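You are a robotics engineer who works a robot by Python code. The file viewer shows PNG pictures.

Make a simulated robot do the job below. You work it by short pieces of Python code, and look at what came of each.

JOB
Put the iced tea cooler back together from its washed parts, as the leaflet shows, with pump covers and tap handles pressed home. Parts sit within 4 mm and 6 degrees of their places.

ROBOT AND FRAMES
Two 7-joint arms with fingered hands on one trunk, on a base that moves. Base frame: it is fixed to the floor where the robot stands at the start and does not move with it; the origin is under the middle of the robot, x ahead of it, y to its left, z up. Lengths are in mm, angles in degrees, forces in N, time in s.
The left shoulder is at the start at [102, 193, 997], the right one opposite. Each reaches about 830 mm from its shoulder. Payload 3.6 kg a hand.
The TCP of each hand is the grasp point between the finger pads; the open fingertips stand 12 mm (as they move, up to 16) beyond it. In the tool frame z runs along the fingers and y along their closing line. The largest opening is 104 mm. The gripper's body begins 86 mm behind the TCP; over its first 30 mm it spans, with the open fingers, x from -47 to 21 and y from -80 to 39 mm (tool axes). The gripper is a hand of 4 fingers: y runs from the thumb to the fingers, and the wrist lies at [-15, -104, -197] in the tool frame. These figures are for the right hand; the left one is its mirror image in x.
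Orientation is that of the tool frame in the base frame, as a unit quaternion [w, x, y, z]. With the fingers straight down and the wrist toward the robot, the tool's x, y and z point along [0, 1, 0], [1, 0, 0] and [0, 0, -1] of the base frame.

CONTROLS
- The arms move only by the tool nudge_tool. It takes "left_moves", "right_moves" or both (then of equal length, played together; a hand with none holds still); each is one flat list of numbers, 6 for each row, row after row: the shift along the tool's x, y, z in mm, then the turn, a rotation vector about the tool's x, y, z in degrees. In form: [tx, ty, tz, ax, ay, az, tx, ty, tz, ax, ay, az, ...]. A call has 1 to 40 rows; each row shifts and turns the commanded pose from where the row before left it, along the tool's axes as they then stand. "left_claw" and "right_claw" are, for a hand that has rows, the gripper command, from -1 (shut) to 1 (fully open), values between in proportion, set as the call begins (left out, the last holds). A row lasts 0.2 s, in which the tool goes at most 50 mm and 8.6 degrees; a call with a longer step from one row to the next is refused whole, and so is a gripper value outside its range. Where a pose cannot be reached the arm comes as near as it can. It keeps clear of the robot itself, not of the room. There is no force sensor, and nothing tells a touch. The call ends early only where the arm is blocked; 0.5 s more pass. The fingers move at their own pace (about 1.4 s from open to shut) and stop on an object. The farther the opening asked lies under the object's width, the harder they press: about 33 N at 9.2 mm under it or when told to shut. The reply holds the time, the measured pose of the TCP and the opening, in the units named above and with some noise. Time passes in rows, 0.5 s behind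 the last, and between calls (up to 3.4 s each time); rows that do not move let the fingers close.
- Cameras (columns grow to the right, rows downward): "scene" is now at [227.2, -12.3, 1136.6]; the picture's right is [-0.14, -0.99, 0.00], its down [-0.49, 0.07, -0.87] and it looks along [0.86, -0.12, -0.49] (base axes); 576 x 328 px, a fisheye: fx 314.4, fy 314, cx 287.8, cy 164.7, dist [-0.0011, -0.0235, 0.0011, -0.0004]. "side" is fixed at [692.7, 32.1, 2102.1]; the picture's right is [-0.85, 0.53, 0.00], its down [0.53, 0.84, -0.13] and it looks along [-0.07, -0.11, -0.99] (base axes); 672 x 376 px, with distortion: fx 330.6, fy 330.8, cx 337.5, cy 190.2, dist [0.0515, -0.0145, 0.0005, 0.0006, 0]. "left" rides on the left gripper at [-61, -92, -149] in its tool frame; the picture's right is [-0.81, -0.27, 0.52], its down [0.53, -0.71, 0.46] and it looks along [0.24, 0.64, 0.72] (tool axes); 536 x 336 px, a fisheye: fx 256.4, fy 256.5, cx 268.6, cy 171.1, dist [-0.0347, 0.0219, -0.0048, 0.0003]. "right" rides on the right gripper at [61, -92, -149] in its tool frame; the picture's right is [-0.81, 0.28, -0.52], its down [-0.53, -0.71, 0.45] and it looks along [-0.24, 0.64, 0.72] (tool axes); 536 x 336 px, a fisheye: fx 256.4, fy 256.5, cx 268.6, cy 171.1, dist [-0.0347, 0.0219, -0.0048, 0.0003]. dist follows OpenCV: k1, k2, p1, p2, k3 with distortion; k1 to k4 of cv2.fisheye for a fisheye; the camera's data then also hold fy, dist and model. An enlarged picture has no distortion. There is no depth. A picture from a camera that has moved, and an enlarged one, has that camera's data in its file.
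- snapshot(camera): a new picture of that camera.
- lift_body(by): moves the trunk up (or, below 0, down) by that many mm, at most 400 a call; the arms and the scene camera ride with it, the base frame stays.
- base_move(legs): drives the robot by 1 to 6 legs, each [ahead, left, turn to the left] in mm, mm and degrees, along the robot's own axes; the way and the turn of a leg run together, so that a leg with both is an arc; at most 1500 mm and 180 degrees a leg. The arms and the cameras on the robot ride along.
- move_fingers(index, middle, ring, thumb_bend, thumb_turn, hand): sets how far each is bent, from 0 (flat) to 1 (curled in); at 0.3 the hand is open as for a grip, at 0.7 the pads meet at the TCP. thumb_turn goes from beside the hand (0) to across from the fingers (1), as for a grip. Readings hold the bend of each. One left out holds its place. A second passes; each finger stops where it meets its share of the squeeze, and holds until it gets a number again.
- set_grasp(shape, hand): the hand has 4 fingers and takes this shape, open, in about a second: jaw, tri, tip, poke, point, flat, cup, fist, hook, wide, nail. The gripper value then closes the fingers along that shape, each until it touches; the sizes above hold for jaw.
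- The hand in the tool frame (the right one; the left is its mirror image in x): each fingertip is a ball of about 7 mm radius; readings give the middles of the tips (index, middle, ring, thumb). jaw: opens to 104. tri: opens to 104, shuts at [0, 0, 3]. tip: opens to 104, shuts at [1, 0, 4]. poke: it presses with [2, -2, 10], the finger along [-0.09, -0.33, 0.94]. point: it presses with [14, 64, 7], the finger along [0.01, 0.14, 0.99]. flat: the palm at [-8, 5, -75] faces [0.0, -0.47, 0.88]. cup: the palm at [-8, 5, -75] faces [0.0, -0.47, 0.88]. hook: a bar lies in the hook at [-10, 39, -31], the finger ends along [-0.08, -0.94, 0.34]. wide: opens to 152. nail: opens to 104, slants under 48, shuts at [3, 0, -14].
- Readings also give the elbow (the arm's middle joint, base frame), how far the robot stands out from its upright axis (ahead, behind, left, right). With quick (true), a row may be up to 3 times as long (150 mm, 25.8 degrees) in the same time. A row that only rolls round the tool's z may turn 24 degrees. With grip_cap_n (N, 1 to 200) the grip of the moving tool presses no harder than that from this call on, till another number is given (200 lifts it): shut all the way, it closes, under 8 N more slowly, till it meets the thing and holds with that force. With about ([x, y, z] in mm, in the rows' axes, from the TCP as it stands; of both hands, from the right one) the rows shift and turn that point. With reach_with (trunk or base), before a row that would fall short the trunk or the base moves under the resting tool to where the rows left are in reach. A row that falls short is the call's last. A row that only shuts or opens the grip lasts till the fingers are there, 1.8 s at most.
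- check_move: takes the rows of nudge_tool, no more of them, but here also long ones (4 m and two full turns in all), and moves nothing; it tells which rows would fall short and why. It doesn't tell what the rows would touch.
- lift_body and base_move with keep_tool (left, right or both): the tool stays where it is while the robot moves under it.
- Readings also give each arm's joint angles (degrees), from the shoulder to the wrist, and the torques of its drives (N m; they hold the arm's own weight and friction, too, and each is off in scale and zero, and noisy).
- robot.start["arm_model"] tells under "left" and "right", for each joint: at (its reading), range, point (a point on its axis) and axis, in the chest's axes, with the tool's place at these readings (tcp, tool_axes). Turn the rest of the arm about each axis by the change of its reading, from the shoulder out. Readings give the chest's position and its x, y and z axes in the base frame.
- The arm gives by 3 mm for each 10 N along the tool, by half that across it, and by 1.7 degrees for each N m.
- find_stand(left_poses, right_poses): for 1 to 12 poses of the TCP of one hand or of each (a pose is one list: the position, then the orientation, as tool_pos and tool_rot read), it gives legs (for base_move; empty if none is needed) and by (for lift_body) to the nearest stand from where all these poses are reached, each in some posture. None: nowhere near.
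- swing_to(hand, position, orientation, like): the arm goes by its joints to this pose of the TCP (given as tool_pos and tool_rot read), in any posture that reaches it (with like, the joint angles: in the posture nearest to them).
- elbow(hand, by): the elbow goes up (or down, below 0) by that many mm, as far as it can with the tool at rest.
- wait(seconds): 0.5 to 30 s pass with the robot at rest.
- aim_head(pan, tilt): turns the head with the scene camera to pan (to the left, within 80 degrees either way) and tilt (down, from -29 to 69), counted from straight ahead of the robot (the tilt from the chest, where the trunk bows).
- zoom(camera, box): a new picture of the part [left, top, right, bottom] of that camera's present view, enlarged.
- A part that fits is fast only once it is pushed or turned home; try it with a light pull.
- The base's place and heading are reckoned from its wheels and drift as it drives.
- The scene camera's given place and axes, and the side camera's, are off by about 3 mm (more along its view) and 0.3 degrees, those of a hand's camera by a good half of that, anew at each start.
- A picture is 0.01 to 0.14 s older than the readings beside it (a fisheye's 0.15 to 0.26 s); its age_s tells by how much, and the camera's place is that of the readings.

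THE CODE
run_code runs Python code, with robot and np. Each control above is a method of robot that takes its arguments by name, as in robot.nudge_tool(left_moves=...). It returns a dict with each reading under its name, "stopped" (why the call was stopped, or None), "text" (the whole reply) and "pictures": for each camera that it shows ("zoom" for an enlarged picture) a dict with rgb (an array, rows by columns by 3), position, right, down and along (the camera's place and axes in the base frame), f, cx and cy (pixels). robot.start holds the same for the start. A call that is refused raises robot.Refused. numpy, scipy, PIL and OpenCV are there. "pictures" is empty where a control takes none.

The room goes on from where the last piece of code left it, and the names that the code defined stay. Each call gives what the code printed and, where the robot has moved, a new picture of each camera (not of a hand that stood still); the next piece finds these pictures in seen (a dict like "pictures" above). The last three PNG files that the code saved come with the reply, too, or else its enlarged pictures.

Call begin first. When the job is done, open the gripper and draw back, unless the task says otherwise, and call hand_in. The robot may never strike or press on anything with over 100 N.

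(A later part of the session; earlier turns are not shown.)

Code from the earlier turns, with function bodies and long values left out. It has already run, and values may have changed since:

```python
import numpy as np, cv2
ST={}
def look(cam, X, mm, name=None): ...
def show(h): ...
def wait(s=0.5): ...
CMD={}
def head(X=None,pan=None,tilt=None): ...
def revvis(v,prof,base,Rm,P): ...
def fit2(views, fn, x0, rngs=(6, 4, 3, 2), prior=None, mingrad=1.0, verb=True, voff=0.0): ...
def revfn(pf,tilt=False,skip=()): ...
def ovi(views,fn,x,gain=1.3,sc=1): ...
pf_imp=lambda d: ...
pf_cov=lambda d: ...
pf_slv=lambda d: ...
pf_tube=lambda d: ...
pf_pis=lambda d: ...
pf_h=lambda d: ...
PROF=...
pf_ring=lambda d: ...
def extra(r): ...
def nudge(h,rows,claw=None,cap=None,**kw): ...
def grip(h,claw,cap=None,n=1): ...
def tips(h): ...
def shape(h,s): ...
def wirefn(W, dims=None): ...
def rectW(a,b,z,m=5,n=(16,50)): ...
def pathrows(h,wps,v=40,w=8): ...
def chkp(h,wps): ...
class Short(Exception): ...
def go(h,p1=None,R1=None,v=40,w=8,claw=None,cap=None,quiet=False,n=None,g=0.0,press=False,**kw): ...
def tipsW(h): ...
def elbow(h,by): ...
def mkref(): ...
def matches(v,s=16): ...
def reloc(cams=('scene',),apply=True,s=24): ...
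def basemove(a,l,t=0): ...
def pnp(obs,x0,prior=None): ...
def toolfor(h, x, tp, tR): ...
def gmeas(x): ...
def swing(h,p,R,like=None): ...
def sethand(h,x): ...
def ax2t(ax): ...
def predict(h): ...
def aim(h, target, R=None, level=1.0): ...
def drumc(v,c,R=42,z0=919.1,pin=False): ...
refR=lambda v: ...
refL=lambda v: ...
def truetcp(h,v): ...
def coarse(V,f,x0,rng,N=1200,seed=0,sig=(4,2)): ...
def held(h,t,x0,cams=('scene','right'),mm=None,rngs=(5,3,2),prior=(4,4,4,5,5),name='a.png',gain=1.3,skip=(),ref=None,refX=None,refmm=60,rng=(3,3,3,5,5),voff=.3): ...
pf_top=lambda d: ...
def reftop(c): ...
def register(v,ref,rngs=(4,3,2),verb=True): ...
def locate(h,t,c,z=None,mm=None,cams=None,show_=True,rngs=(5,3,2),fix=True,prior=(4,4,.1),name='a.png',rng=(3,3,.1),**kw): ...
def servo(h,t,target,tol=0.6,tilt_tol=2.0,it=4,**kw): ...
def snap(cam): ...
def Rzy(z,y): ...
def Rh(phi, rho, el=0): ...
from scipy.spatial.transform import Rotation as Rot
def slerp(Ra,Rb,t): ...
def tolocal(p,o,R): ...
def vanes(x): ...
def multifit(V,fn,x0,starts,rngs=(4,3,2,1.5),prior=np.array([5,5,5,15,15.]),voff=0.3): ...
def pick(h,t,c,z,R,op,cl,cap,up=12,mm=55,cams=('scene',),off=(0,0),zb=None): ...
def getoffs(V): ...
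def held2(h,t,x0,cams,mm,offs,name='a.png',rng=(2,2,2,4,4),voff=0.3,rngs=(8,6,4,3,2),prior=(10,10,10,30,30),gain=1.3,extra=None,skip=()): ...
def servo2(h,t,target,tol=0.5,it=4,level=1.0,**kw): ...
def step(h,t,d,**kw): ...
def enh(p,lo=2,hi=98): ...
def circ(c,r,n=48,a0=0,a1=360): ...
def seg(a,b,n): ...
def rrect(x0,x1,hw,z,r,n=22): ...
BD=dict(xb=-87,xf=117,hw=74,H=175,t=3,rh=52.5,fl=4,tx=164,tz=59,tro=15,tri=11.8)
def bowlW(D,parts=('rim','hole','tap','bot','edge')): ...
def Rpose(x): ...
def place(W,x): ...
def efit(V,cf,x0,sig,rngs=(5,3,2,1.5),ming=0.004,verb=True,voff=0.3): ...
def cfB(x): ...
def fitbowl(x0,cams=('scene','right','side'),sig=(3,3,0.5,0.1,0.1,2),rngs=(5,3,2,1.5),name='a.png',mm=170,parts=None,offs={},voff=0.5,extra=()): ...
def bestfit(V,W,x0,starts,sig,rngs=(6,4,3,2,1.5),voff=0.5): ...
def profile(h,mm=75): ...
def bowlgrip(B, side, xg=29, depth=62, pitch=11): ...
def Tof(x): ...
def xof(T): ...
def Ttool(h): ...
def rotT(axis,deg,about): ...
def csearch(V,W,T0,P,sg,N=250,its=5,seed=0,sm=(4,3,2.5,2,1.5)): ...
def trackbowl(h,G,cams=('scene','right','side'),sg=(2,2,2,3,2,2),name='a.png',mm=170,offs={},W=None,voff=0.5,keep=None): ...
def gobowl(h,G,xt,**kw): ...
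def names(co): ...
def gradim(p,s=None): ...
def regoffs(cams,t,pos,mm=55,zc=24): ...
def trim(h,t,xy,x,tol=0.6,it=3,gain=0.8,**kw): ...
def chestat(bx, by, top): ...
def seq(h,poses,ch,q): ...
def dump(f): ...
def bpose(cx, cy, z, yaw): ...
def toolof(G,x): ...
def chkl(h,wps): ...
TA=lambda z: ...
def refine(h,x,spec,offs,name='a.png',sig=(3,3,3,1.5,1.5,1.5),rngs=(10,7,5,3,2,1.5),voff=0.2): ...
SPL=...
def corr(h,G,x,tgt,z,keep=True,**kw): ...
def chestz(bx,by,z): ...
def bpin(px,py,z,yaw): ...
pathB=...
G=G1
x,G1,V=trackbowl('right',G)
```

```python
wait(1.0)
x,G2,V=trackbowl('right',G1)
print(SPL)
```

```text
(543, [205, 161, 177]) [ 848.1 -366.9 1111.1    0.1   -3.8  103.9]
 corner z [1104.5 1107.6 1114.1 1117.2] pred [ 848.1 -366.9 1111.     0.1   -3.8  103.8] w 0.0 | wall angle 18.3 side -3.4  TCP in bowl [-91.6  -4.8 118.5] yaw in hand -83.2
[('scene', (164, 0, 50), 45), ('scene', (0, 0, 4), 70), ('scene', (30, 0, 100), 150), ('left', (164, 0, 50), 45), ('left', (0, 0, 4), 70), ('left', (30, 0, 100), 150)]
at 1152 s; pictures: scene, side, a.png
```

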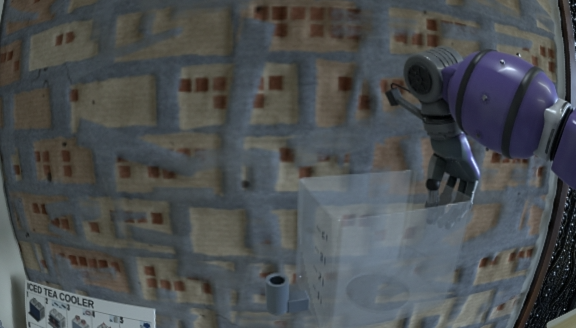

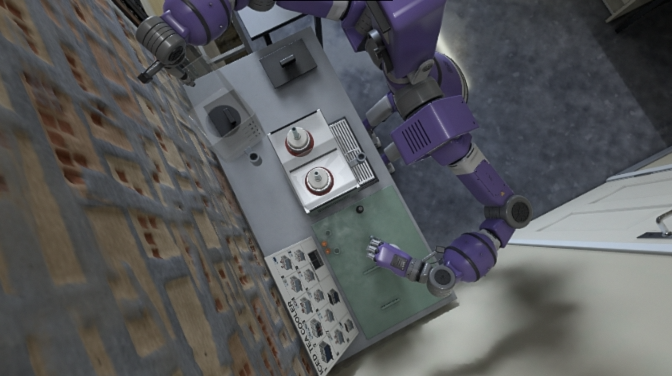

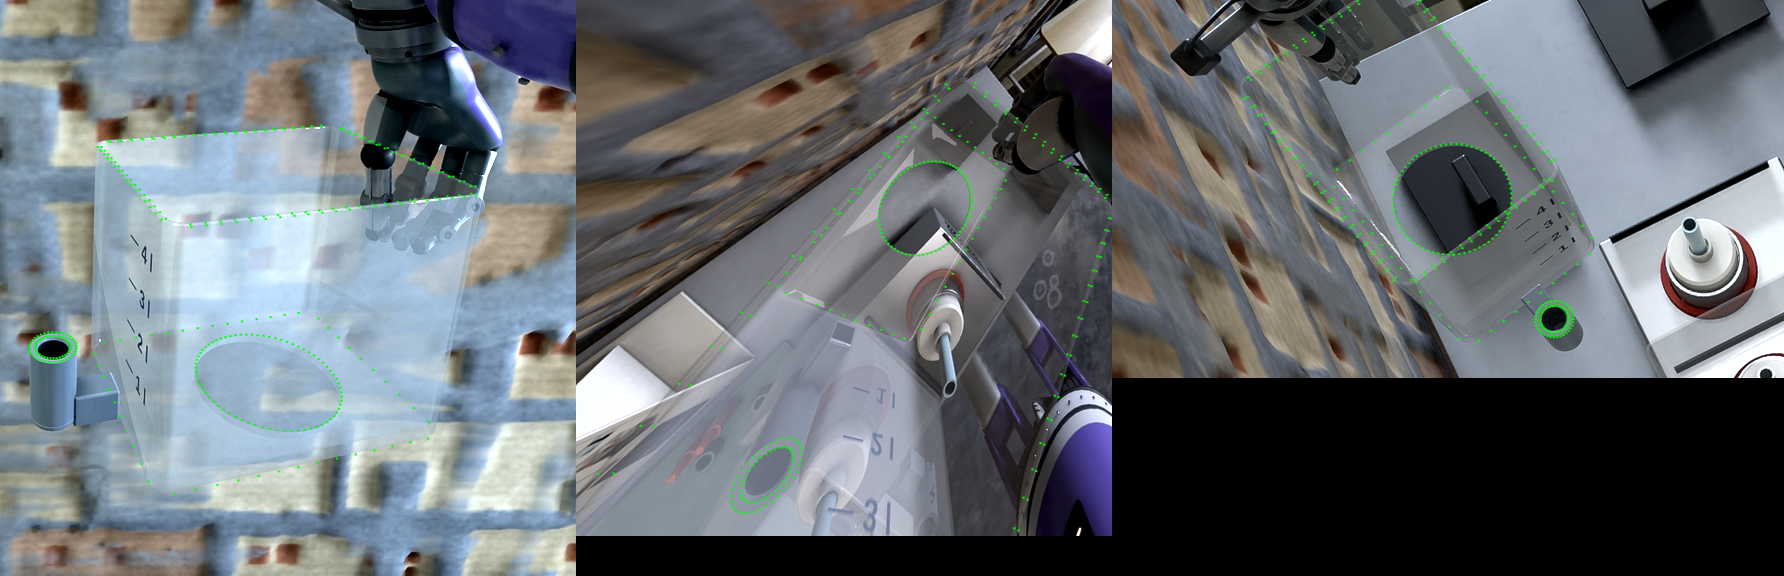

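```python
up=np.array([0,0,5,0,0,0])
print(chkl('right',[toolof(G,p+up) for p in pathB[3:8]]))
```

```text
every row is in reach
at 1152 s; pictures: scene, side
```

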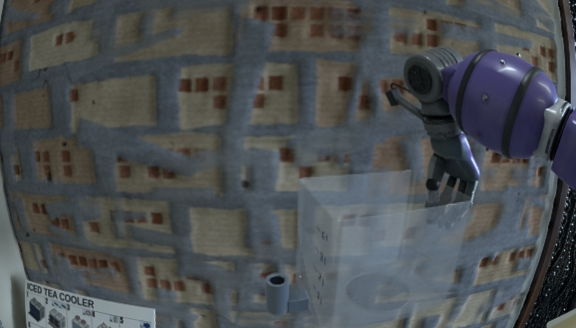

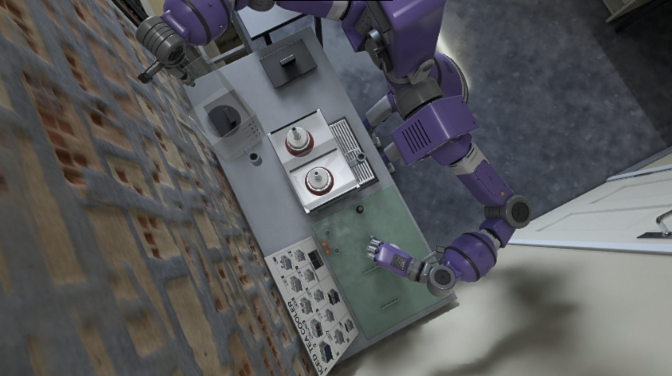

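```python
print({k:(np.round(v,1) if not isinstance(v,(str,dict,type(None))) else '') for k,v in ST.items() if k not in('pictures','text')})
p=look('scene',[800,-300,1100],200); print(np.round(p['position'],1))
print(ST['text'])
```

```text
{'stopped': '', 'clock': np.float64(1152.0), 'left_tool_pos': array([ 631. ,  106.1, 1090.3]), 'left_tool_rot': array([0.3, 0.9, 0.3, 0.1]), 'left_gripper_width': np.float64(95.9), 'left_shape': '', 'left_bend': array([1. , 1. , 1. , 0.9, 0.8]), 'left_fingertips': array([[ -6.5,  -6.9, -57.9],
       [  8.5,  -7.5, -57.2],
       [ 25.2,  -8.9, -62.5],
       [-20. ,  18.3, -18.1]]), 'left_joint angles': array([-32.2,  59.8,  65.5, 108.4, 139.6, -65.8, -67.7]), 'left_joint torques': array([1.5, 9.4, 6.5, 2.6, 1. , 0.3, 0.3]), 'left_elbow': array([ 251.7,  229.5, 1137.6]), 'right_tool_pos': array([ 818.5, -540.4, 1229.1]), 'right_tool_rot': array([-0.1,  1. ,  0.1, -0. ]), 'right_gripper_width': np.float64(0.0), 'right_shape': '', 'right_bend': array([0.7, 0.7, 0.7, 0.7, 1. ]), 'right_fingertips': array([[  6.7,   5.8,   4.7],
       [-11.6,   5.9,   3.4],
       [-28.4,   2.5,   0.3],
       [ -0.3,  -8.5,   2.2]]), 'right_joint angles': array([ 138.6,   27.5,  -96.2,   55.8,   85.2, -109.8,   92.7]), 'right_joint torques': array([21.7, -0.4,  9.2, -2. ,  0. ,  0.2,  0.3]), 'right_elbow': array([ 533. , -587.8, 1352.8]), 'trunk travel left (down, up)': array([-456.,   80.]), 'robot x, y, heading': array([ 249.1, -245.3,   -5.7]), 'stands out': array([654., 260., 623., 378.]), 'chest position': array([ 286.2, -251. , 1235.2]), 'chest axes': array([[ 0.9, -0.1, -0.4],
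       [ 0.1,  1. ,  0. ],
       [ 0.4, -0. ,  0.9]]), 'head pan, tilt': array([ 0. , 11.9]), "left joints allow a turn about the tool's z of": array([130., -50.]), "right joints allow a turn about the tool's z of": array([  20., -140.]), 'right hand out of reach, approached as far as the arm can': '', 'left hand out of reach, approached as far as the arm can': ''}
[ 438.  -220.2 1404.3]
clock: 1152.0
left_tool_pos: [631.0, 106.1, 1090.3]
left_tool_rot: [0.286, 0.912, 0.281, 0.089]
left_gripper_width: 95.9
left_shape: fist
left_bend: [1.0, 1.0, 1.0, 0.86, 0.84]
left_fingertips: [[-6.5, -6.9, -57.9], [8.5, -7.5, -57.2], [25.2, -8.9, -62.5], [-20.0, 18.3, -18.1]]
left_joint angles: [-32.2, 59.8, 65.5, 108.4, 139.6, -65.8, -67.7]
left_joint torques: [1.47, 9.43, 6.51, 2.56, 0.95, 0.3, 0.26]
left_elbow: [251.7, 229.5, 1137.6]
right_tool_pos: [818.5, -540.4, 1229.1]
right_tool_rot: [-0.147, 0.981, 0.125, -0.016]
right_gripper_width: 0.0
right_shape: jaw
right_bend: [0.69, 0.7, 0.71, 0.69, 1.0]
right_fingertips: [[6.7, 5.8, 4.7], [-11.6, 5.9, 3.4], [-28.4, 2.5, 0.3], [-0.3, -8.5, 2.2]]
right_joint angles: [138.6, 27.5, -96.2, 55.8, 85.2, -109.8, 92.7]
right_joint torques: [21.7, -0.39, 9.17, -2.02, 0.05, 0.16, 0.32]
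right_elbow: [533.0, -587.8, 1352.8]
trunk travel left (down, up): [-456.0, 80.0]
robot x, y, heading: [249.1, -245.3, -5.7]
stands out: [654.0, 260.0, 623.0, 378.0]
chest position: [286.2, -251.0, 1235.2]
chest axes: [[0.9196, -0.0918, -0.3819], [0.0994, 0.995, 0.0001], [0.38, -0.038, 0.9242]]
head pan, tilt: [0.0, 11.9]
at 1152 s; pictures: 3479_zoom.png
```

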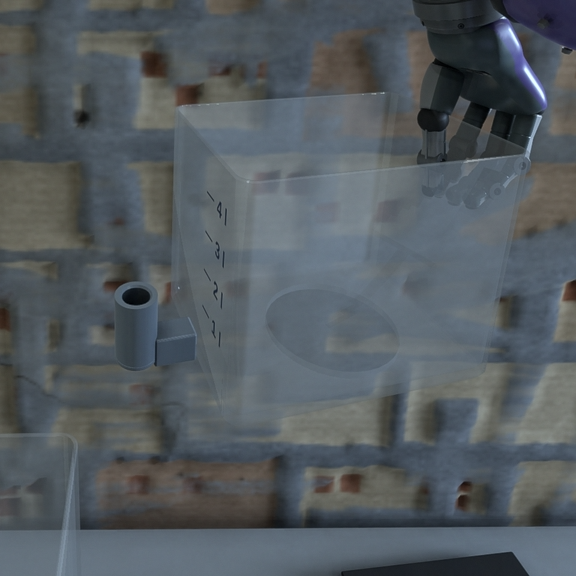

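```python
gobowl('right',G,pathB[3]+up,v=8,w=2.0,quiet=True)
gobowl('right',G,pathB[4]+up,v=10,w=2.0,quiet=True)
gobowl('right',G,pathB[5]+up,v=10,w=2.0,quiet=False)
head(pan=-10,tilt=28); wait(0.7)
x,G2,V=trackbowl('right',G,cams=('scene','right','side','left'))
```

```text
right p [ 791.8 -351.8 1236.3] ypr [-27.32  17.08   0.12] w 0.0 elb [ 565. -556. 1367.] q [143, 32, -93, 84, 95, -102, 77]
   dev [-1.6 -0.   0.3] [-0.08  0.1   0.31]
(676, [206, 179, 186, 105]) [ 719.6 -302.  1116.6    2.4   -2.6  147.9]
 corner z [1110.2 1113.6 1119.  1122.4] pred [ 717.9 -304.5 1120.     0.    -0.   145. ] w 0.0 | wall angle 18.2 side -3.1  TCP in bowl [-90.9  -4.2 117.9] yaw in hand -85.3
at 1160 s; pictures: scene, right, side, a.png
```

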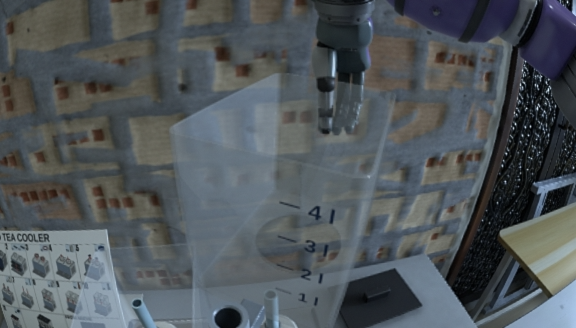

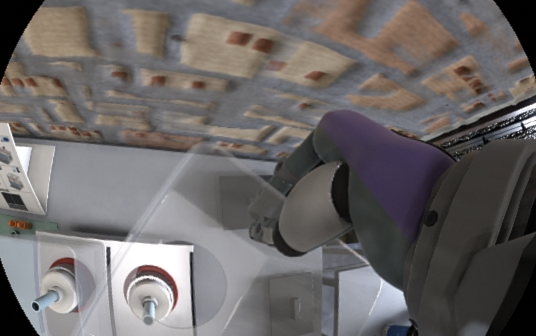

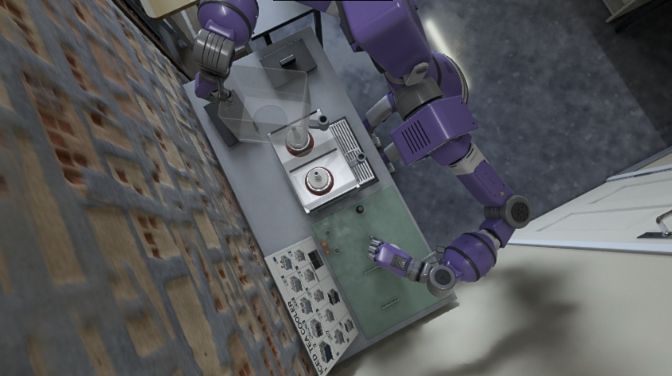

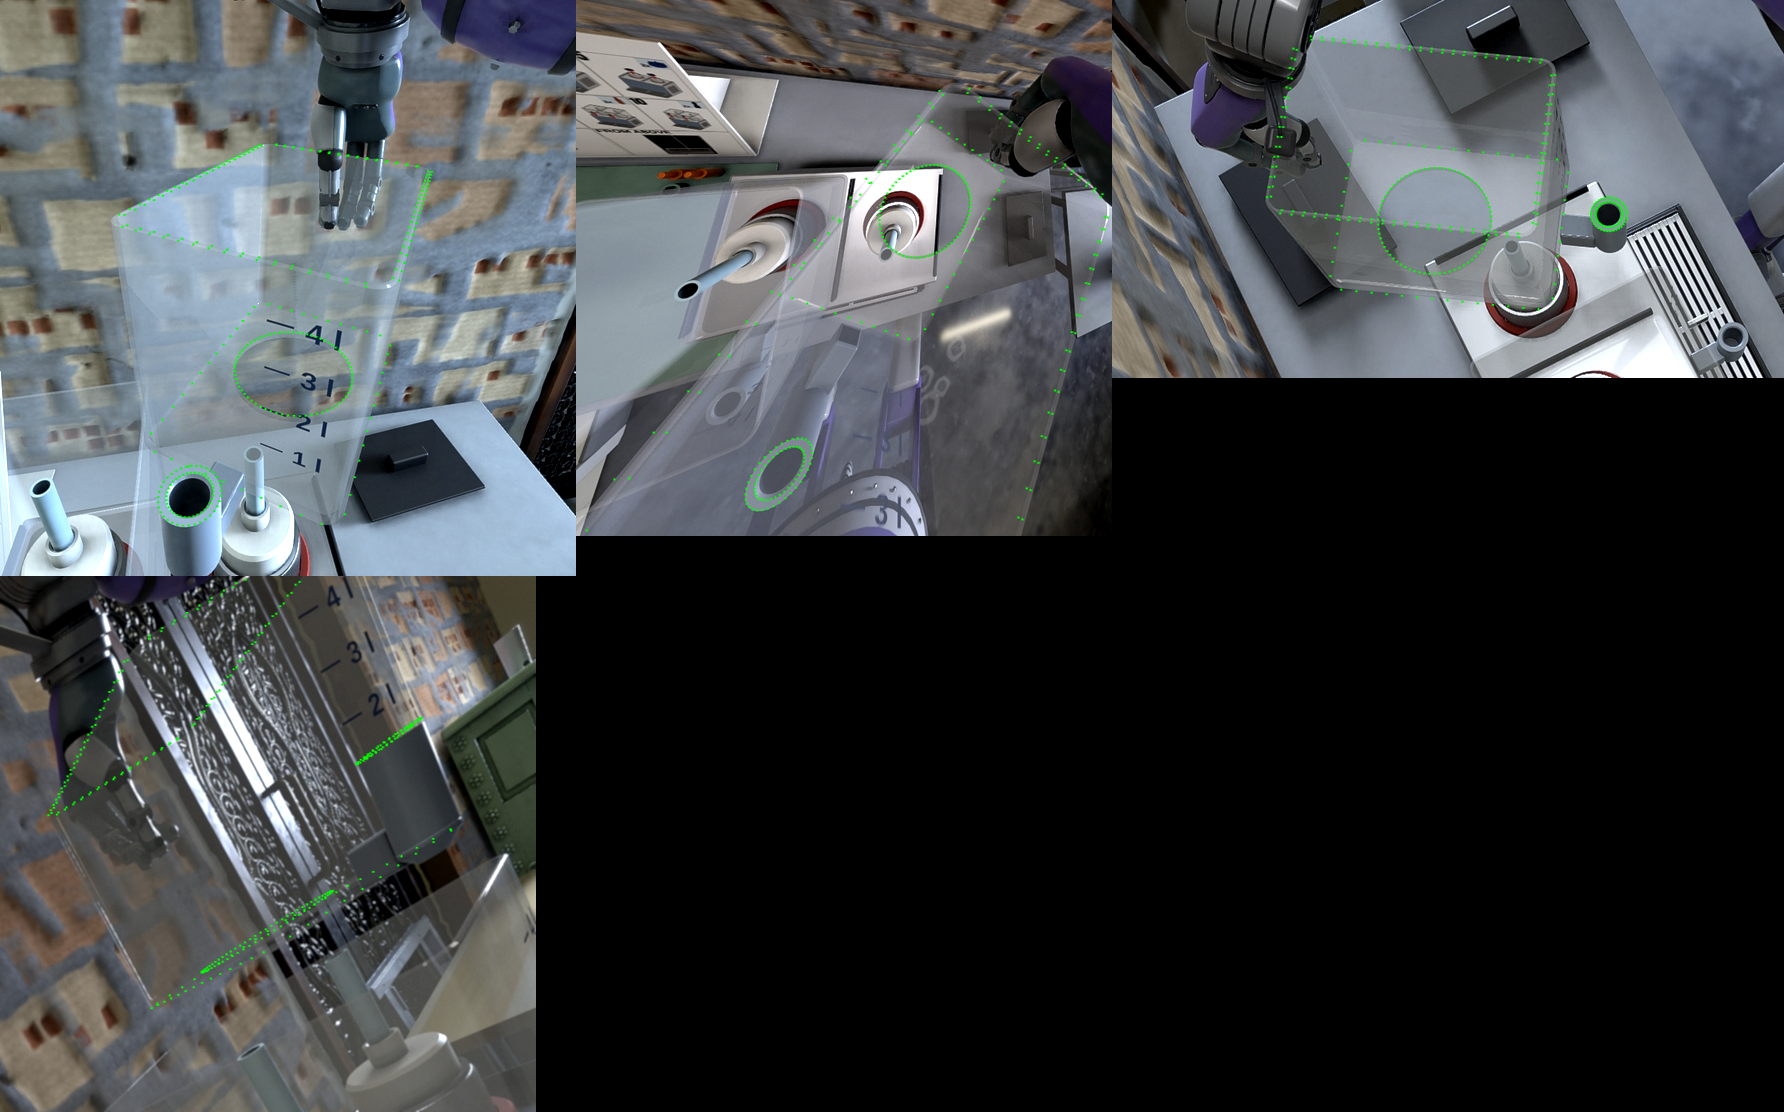

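```python
G=G2
print(chkl('right',[toolof(G,p) for p in [pathB[6],pathB[7],pathB[8]]]))
gobowl('right',G,pathB[6],v=10,w=2.0,quiet=True)
gobowl('right',G,pathB[7],v=10,w=2.0,quiet=False)
head(pan=-10,tilt=40); wait(0.7)
x,G2,V=trackbowl('right',G,cams=('scene','right','side','left'))
```

```text
every row is in reach
right p [ 754.7 -274.6 1232.5] ypr [ 3.53 18.02 -2.96] w 0.0 elb [ 580. -522. 1368.] q [139, 26, -87, 89, 97, -98, 58]
   dev [-1.2  0.2 -0.4] [ 0.28 -0.15 -0.42]
(637, [171, 167, 177, 122]) [ 665.  -276.3 1114.5    0.2   -0.5  179.3]
 corner z [1113.1 1115.1 1113.6 1115.5] pred [ 665.  -279.6 1115.    -0.    -0.  -179.6] w 0.0 | wall angle 18.8 side -3.2  TCP in bowl [-92.   -2.9 117.6] yaw in hand -84.1
at 1167 s; pictures: scene, right, side, a.png
```

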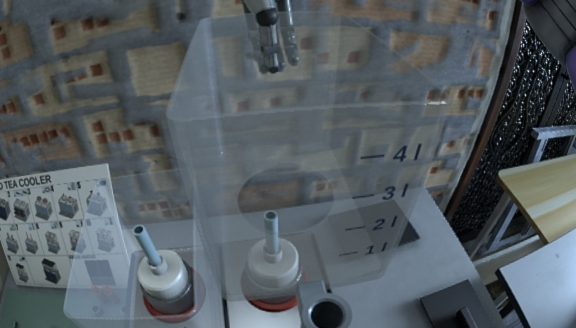

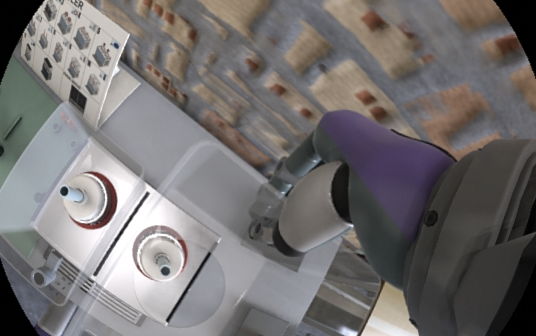

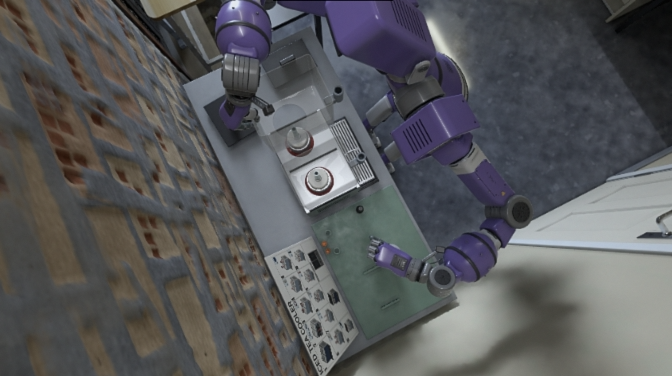

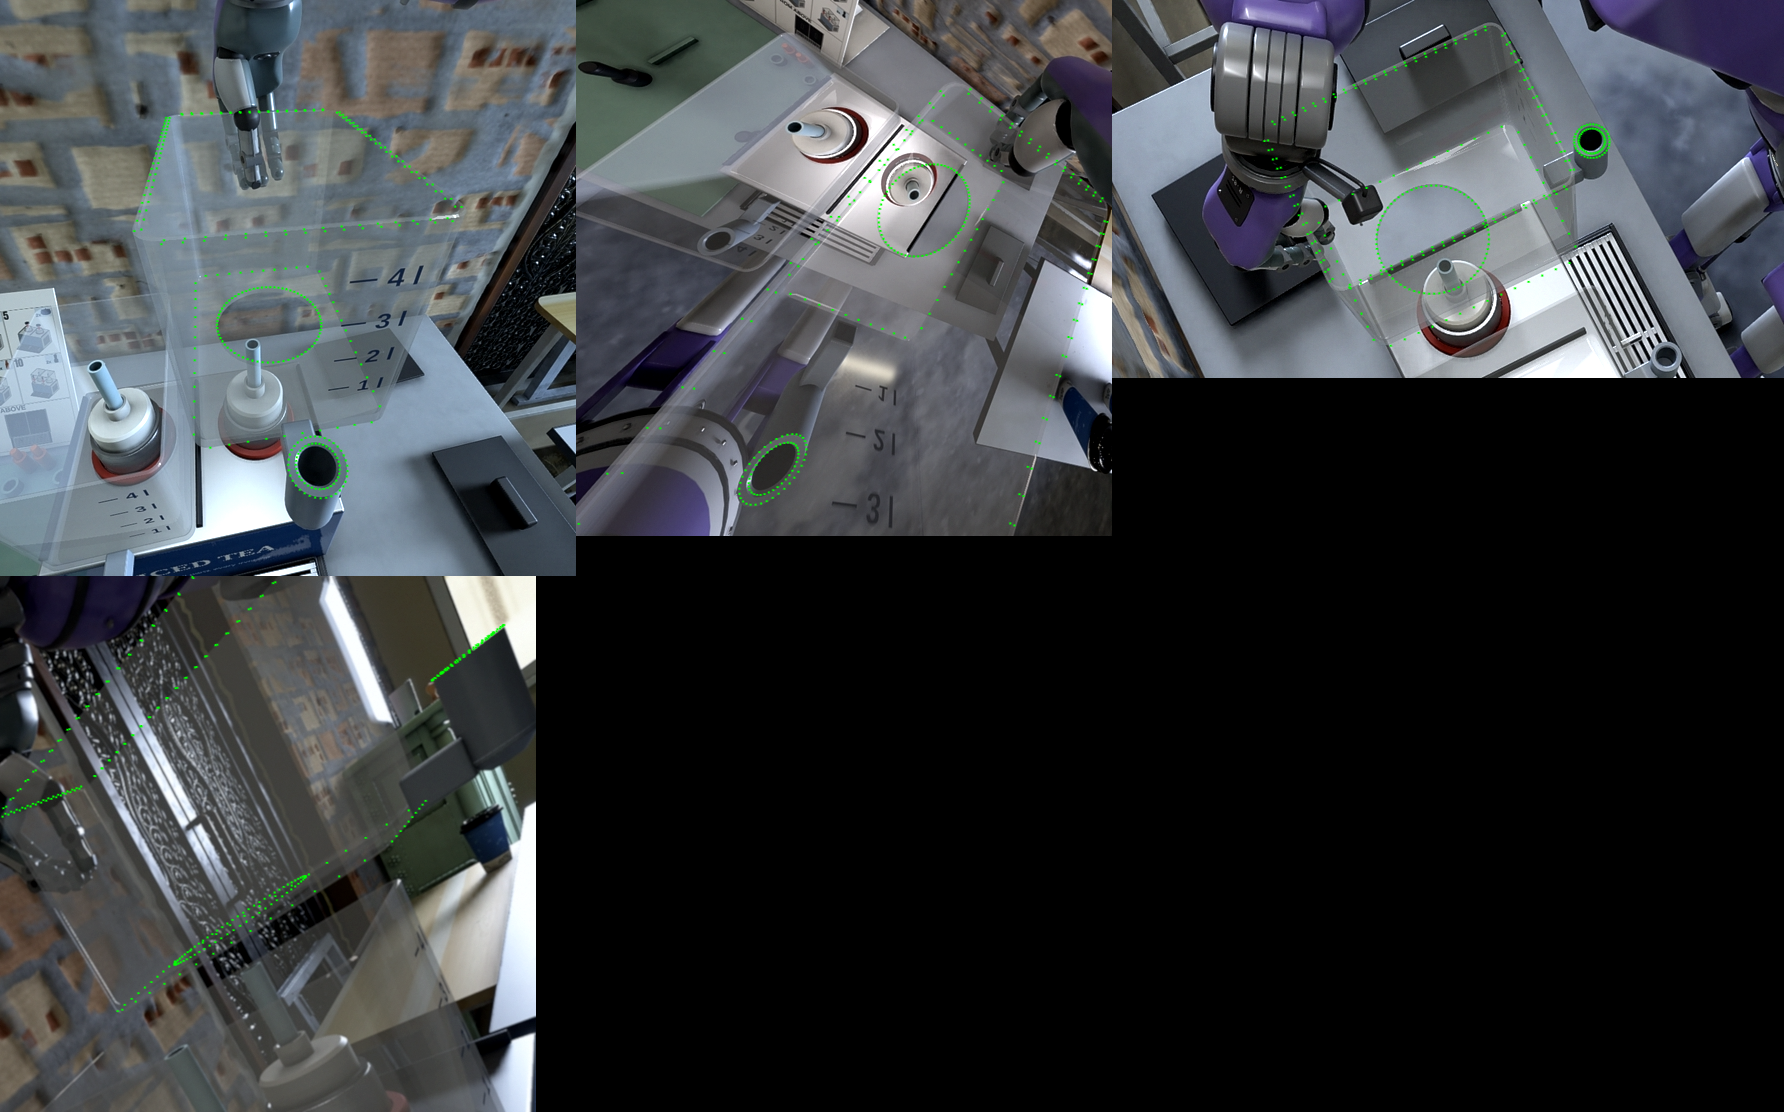

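```python
print(BD, PROF['cov'])
G=G2
gobowl('right',G,[665.2,-275,1080,0,0,180.4],v=6,w=1.0,quiet=True)
gobowl('right',G,[665.2,-270,1050,0,0,180.4],v=6,w=1.0,quiet=False)
head(pan=-8,tilt=45); wait(0.7)
offs=regoffs(('scene','right','side','left'),'cov',[665.2,-259.1,969.2])
x,G2,V=trackbowl('right',G,cams=('scene','right','side','left'),offs=offs)
```

```text
{'xb': -89.5, 'xf': 118, 'hw': 74.8, 'H': 177, 't': 2.8, 'rh': 52.6, 'fl': 4.5, 'tx': 165, 'tz': 60, 'tro': 15.9, 'tri': 11.8} [(0, 0), (35, 0), (35, 27), (32, 30), (12.5, 30), (12.5, 48), (9.9, 48), (8.4, 46.5), (8.4, 30), (0, 30)]
right p [ 755.  -267.3 1167.8] ypr [ 5.2  18.71 -3.19] w 0.0 elb [ 595. -528. 1337.] q [134, 27, -90, 95, 93, -92, 61]
   dev [-2.1 -0.8  0.2] [ 0.19 -0.01  0.23]
fit [ 665.43 -258.46  969.31   -0.      0.  ] ['scene 193/393'] []
fit [ 663.8  -259.21  968.24    0.      0.  ] ['right 247/393'] []
fit [ 664.39 -260.46  966.4     0.      0.  ] ['side 214/402'] []
fit [ 664.27 -259.16  968.85   -0.     -0.  ] ['left 153/324'] []
{'scene': array([-0.23, -0.64, -0.1 ]), 'right': array([ 1.27, -0.06, -0.14]), 'side': array([ 0.76,  0.43, -0.15]), 'left': array([0.87, 0.2 , 0.4 ])}
(715, [221, 179, 180, 135]) [ 665.6 -270.9 1049.1    0.     0.1 -179.7]
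 corner z [1049.2 1048.9 1049.3 1048.9] pred [ 665.2 -270.  1050.     0.    -0.  -179.6] w 0.0 | wall angle 18.7 side -3.2  TCP in bowl [-91.4  -4.  118.7] yaw in hand -84.0
at 1172 s; pictures: scene, right, side, a.png
```

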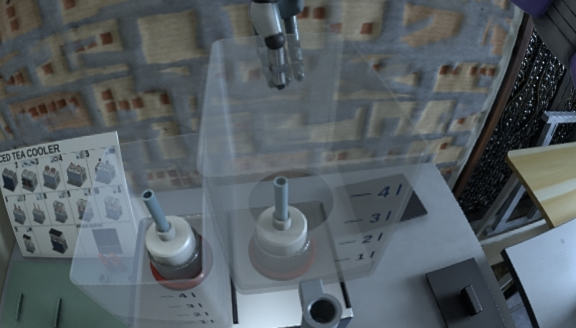

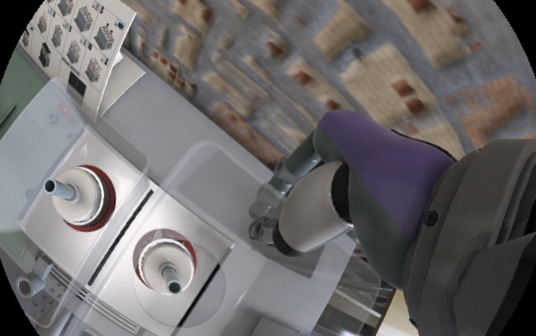

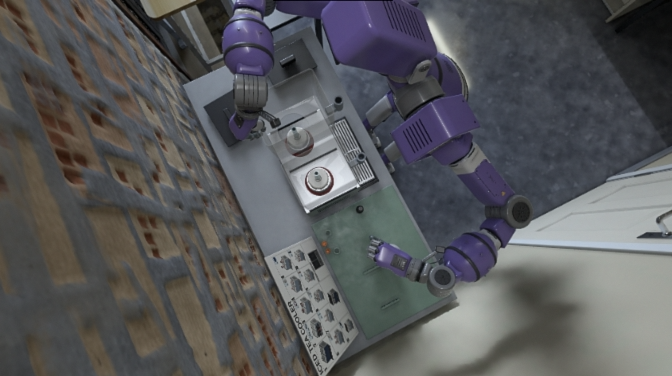

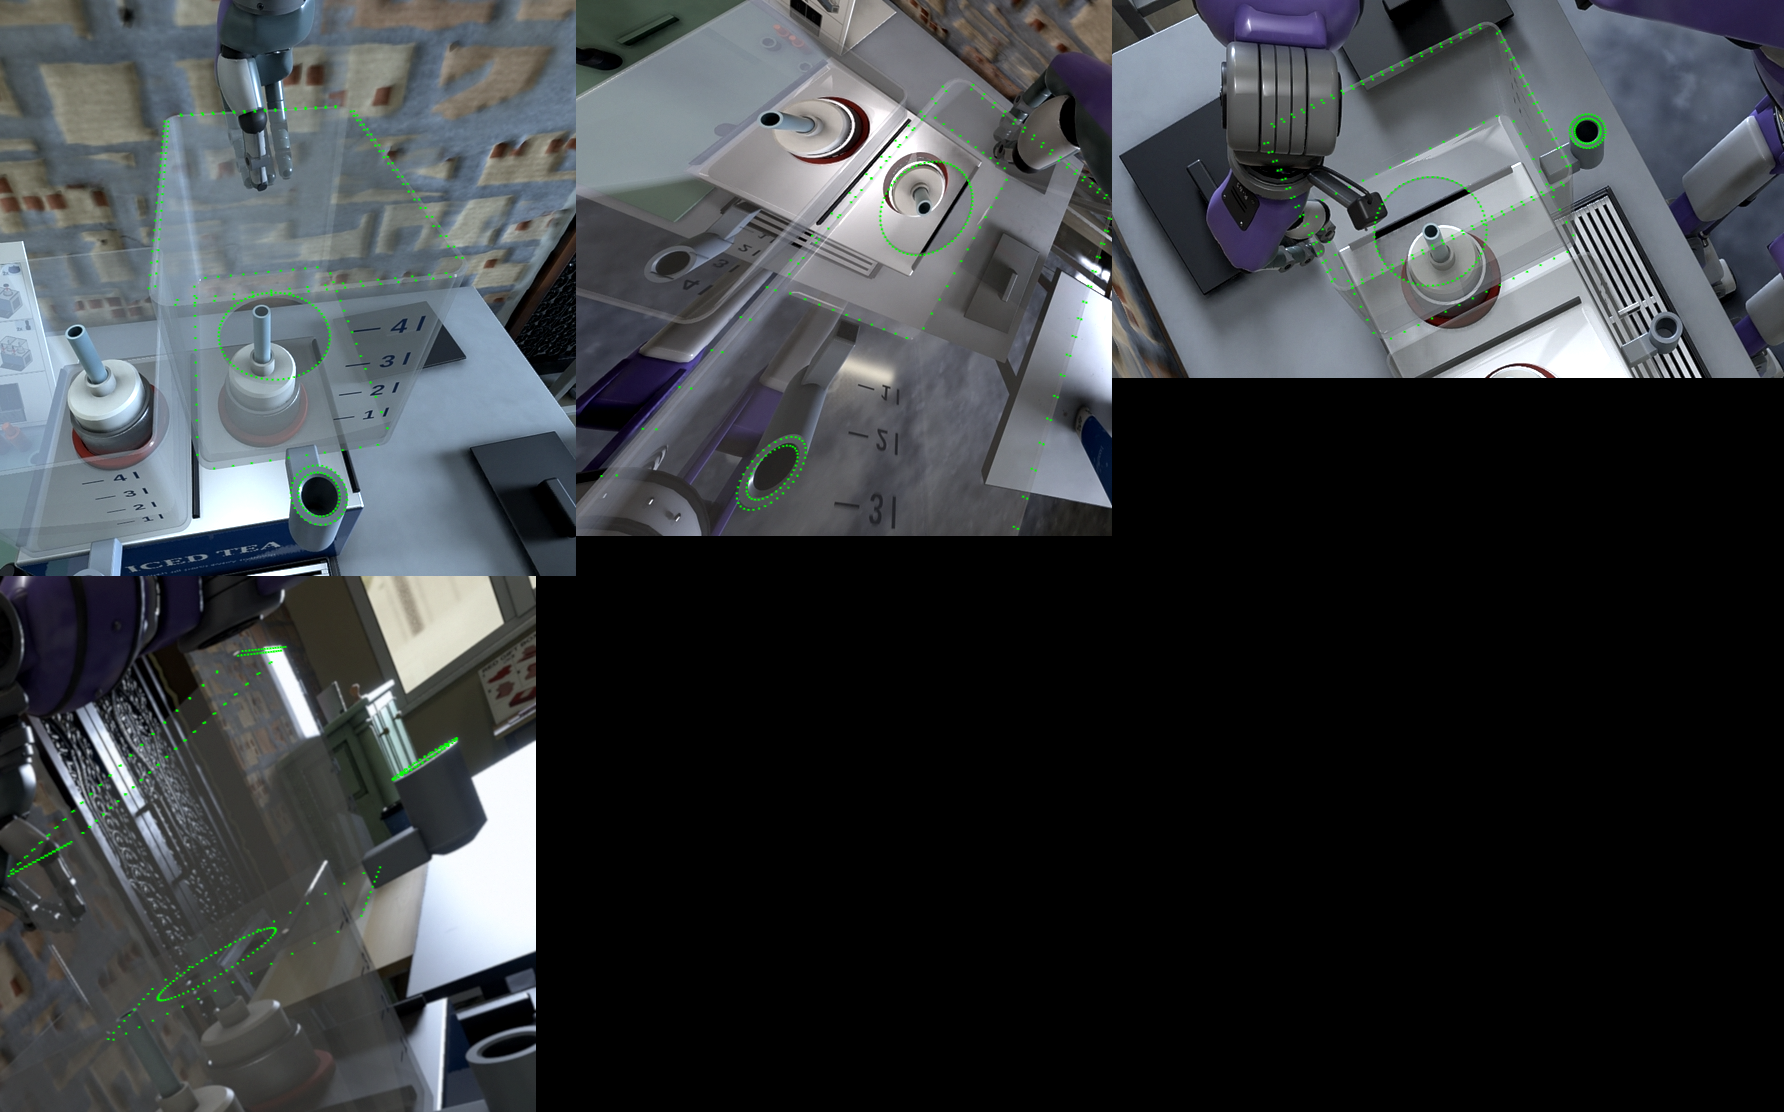

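```python
G=G2
def shiftb(h,d,v=5):
    go(h,CMD[h][0]+np.array(d,float),v=v,quiet=False)
shiftb('right',[665.2-x[0],-263-x[1],-20],v=5)
shiftb('right',[0,0,983-x[2]+20],v=5)
head(pan=-8,tilt=45); wait(0.7)
offs=regoffs(('scene','right','side','left'),'cov',[665.2,-259.1,969.2])
x,G2,V=trackbowl('right',G,cams=('scene','right','side','left'),offs=offs)
SPR=[('scene',(164,0,50),45),('scene',(0,0,4),70),('scene',(30,0,100),150),('right',(164,0,50),45),('right',(0,0,4),70),('side',(0,0,4),70)]
x,G3=refine('right',x,SPR,offs,name='b.png')
```

```text
right p [ 755.9 -258.1 1147.7] ypr [ 5.19 18.63 -3.28] w 0.0 elb [ 600. -523. 1329.] q [132, 27, -91, 96, 91, -90, 63]
   dev [-0.8  0.3  0.1] [ 0.12 -0.1   0.25]
right p [ 754.6 -256.9 1100.7] ypr [ 5.2  18.71 -3.19] w 0.0 elb [ 602. -529. 1308.] q [129, 27, -94, 100, 87, -86, 66]
   dev [-2.1  1.6 -0.8] [ 0.19 -0.01  0.23]
fit [ 665.35 -258.46  969.5    -0.      0.  ] ['scene 204/393'] []
fit [ 666.27 -259.38  967.15    0.     -0.  ] ['right 205/396'] []
fit [ 664.38 -260.34  966.81    0.      0.  ] ['side 219/402'] []
fit [ 664.3  -259.26  968.74   -0.      0.  ] ['left 150/324'] []
{'scene': array([-0.26, -0.63, -0.12]), 'right': array([-1.34, -0.14,  0.23]), 'side': array([ 0.77,  0.44, -0.15]), 'left': array([0.89, 0.18, 0.47])}
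(687, [224, 150, 182, 131]) [ 665.  -258.8  981.7   -0.4   -0.1  178.1]
 corner z [981.8 982.4 981.  981.5] pred [ 665.2 -263.   983.     0.     0.1 -179.7] w 0.0 | wall angle 18.9 side -2.8  TCP in bowl [-92.   -2.7 119.6] yaw in hand -81.7
Traceback (most recent call last):
  File "code213", line 10, in <module>
    x,G3=refine('right',x,SPR,offs,name='b.png')
         ~~~~~~^^^^^^^^^^^^^^^^^^^^^^^^^^^^^^^^^
  File "code192", line 5, in refine
    p=dict(look(cn,c,mm)); p['position']=np.array(p['position'])+offs.get(cn,0); V.append(p)
           ~~~~^^^^^^^^^
Refused: 368 is not a number from 0 to 336
at 1178 s; pictures: scene, right, side, a.png
```

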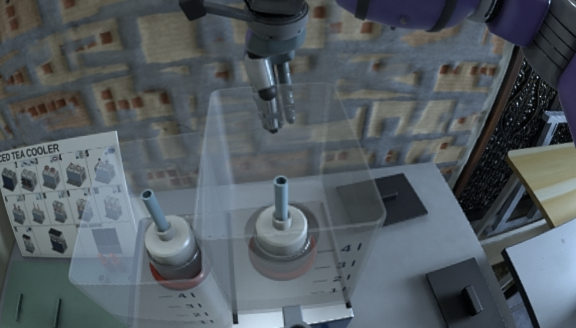

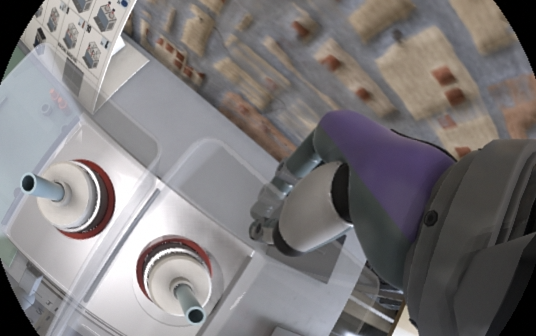

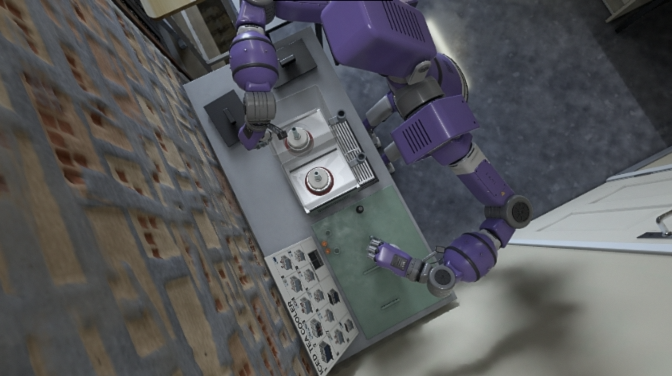

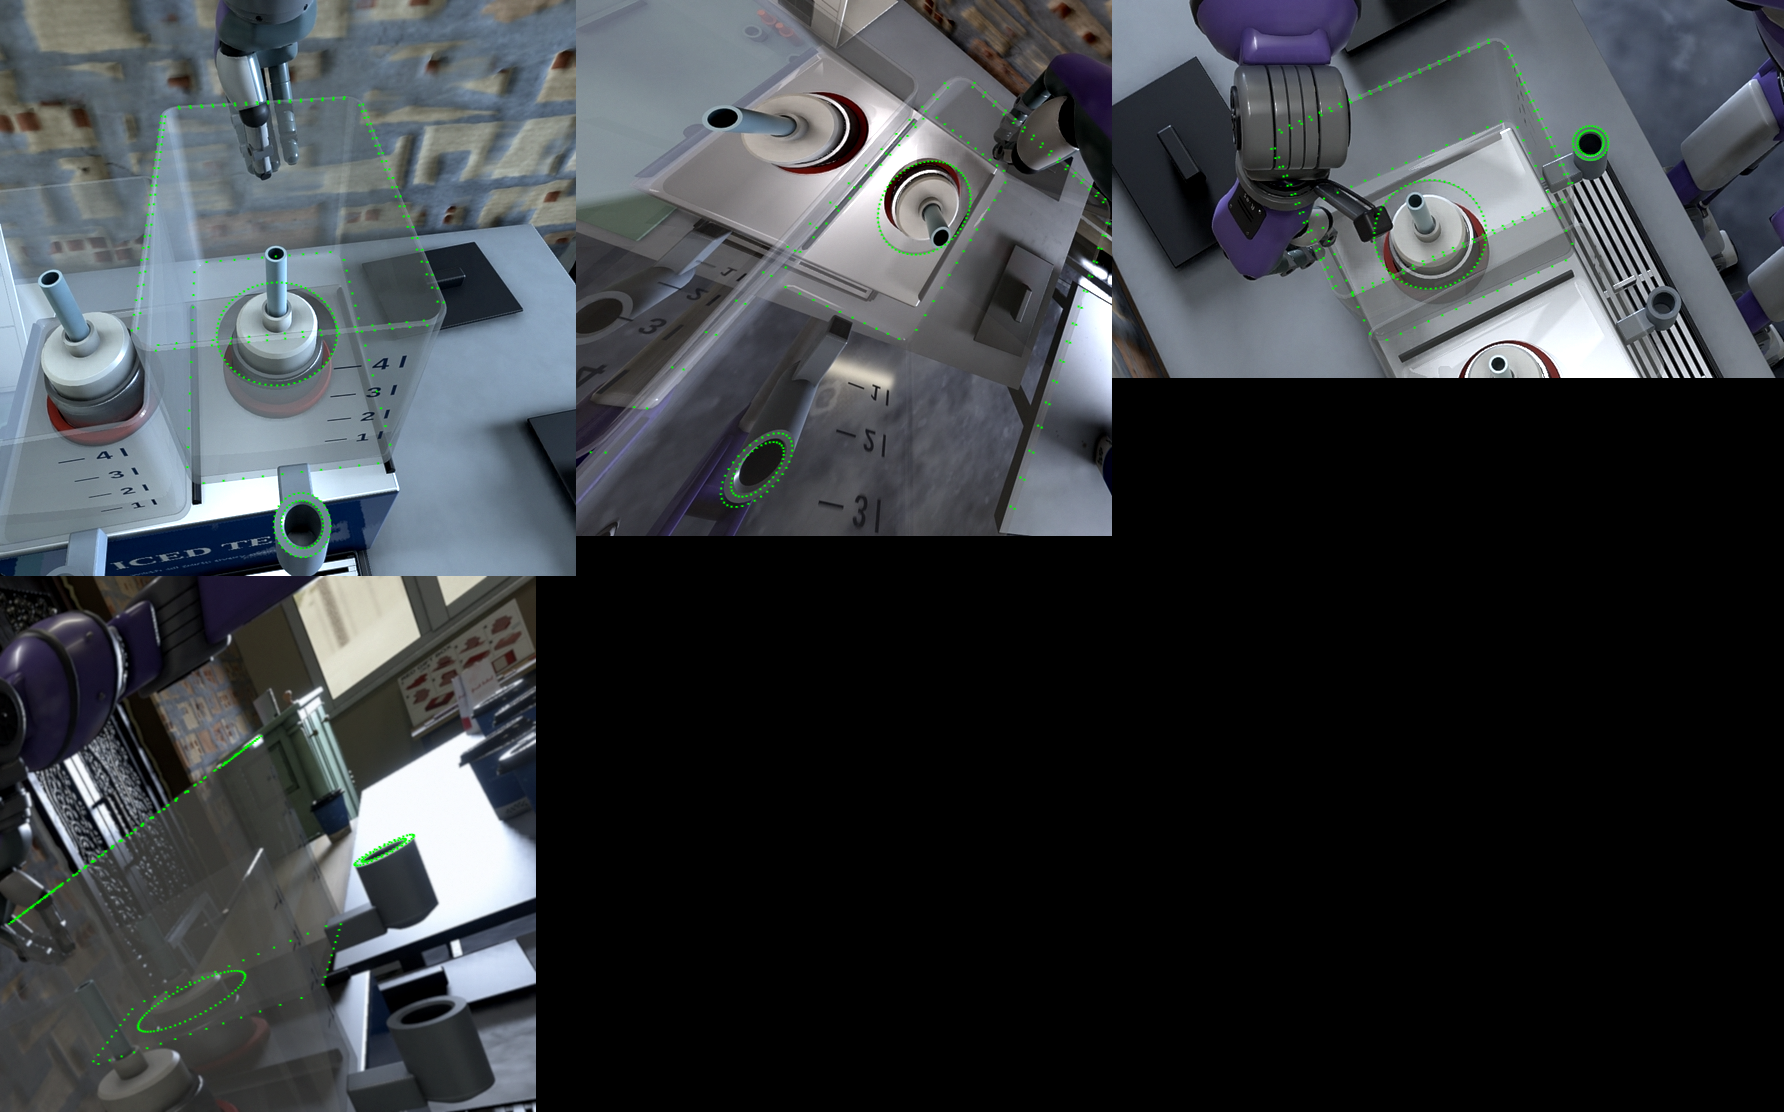

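```python
def corrb(h,x,xt,rot=(0,0,1),v=4,w=1.0):
    # relative correction of the held bowl from measured x to target xt; rot: which tilt/yaw parts to use
    p,R=CMD[h]
    rv=np.array([0,0,((xt[5]-x[5]+180)%360-180)*rot[2]])
    if rot[0] or rot[1]:
        Rt=Rpose(np.r_[xt[:5],x[5]])@Rpose(x).T
        rv=rv+Rot.from_matrix(Rt).as_rotvec(degrees=True)*np.array([rot[0],rot[1],0])
    D=Rot.from_rotvec(rv,degrees=True).as_matrix()
    go(h,np.array(xt[:3],float)+D@(p-np.array(x[:3])),D@R,v=v,w=w)
corrb('right',x,[665.2,-260.5,x[2],0,0,180.6])
shiftb('right',[0,0,950-x[2]],v=4)
head(pan=-8,tilt=52); wait(0.7)
offs=regoffs(('scene','right','side','left'),'cov',[665.2,-259.1,969.2])
x,G2,V=trackbowl('right',G2,cams=('scene','right','side','left'),offs=offs)
SPR=[('scene',(164,0,50),45),('scene',(0,0,4),70),('scene',(30,0,100),150),('left',(164,0,50),45),('right',(0,0,4),70),('side',(0,0,4),70)]
x,G3=refine('right',x,SPR,offs,name='b.png')
```

```text
right p [ 755.3 -254.9 1101.4] ypr [ 7.34 18.61 -3.17] w 0.0 elb [ 603. -528. 1307.] q [128, 27, -94, 99, 87, -86, 64]
   dev [-1.6  1.2 -0.1] [ 0.22 -0.1  -0.15]
right p [ 755.2 -255.8 1069.4] ypr [ 7.34 18.61 -3.17] w 0.0 elb [ 605. -530. 1291.] q [125, 28, -95, 101, 84, -83, 65]
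   dev [-1.7  0.3 -0.4] [ 0.22 -0.1  -0.15]
fit [ 665.49 -258.44  969.45   -0.      0.  ] ['scene 183/391'] []
fit [ 664.67 -259.31  968.77    0.     -0.  ] ['right 214/395'] []
fit [ 664.39 -260.38  966.7    -0.      0.  ] ['side 211/402'] []
fit [ 664.23 -259.02  968.8    -0.     -0.  ] ['left 137/324'] []
{'scene': array([-0.34, -0.66, -0.17]), 'right': array([ 0.45,  0.08, -0.09]), 'side': array([ 0.76,  0.44, -0.15]), 'left': array([0.87, 0.17, 0.49])}
(666, [225, 161, 170, 110]) [ 666.  -260.   950.6   -0.3   -0.3 -180. ]
 corner z [950.4 951.4 949.7 950.6] pred [ 665.2 -260.5  950.    -0.3   -0.2 -179.4] w 0.0 | wall angle 19.0 side -2.9  TCP in bowl [-91.4  -3.3 118.8] yaw in hand -81.0
efit [ 665.42 -260.22  950.26   -0.36   -0.2  -179.97] [41, 55, 211, 10, 36, 69] / 342 [-0.  -0.1  0.1 -0.2 -0.1  0.  -0.  -0.1  0.3 -0.   0.1 -0.5  0.2  0.1  0.1  0.2  0.   0. ]
 corner z [950.3 951.  949.4 950.1]
at 1183 s; pictures: scene, right, side, a.png, b.png
```

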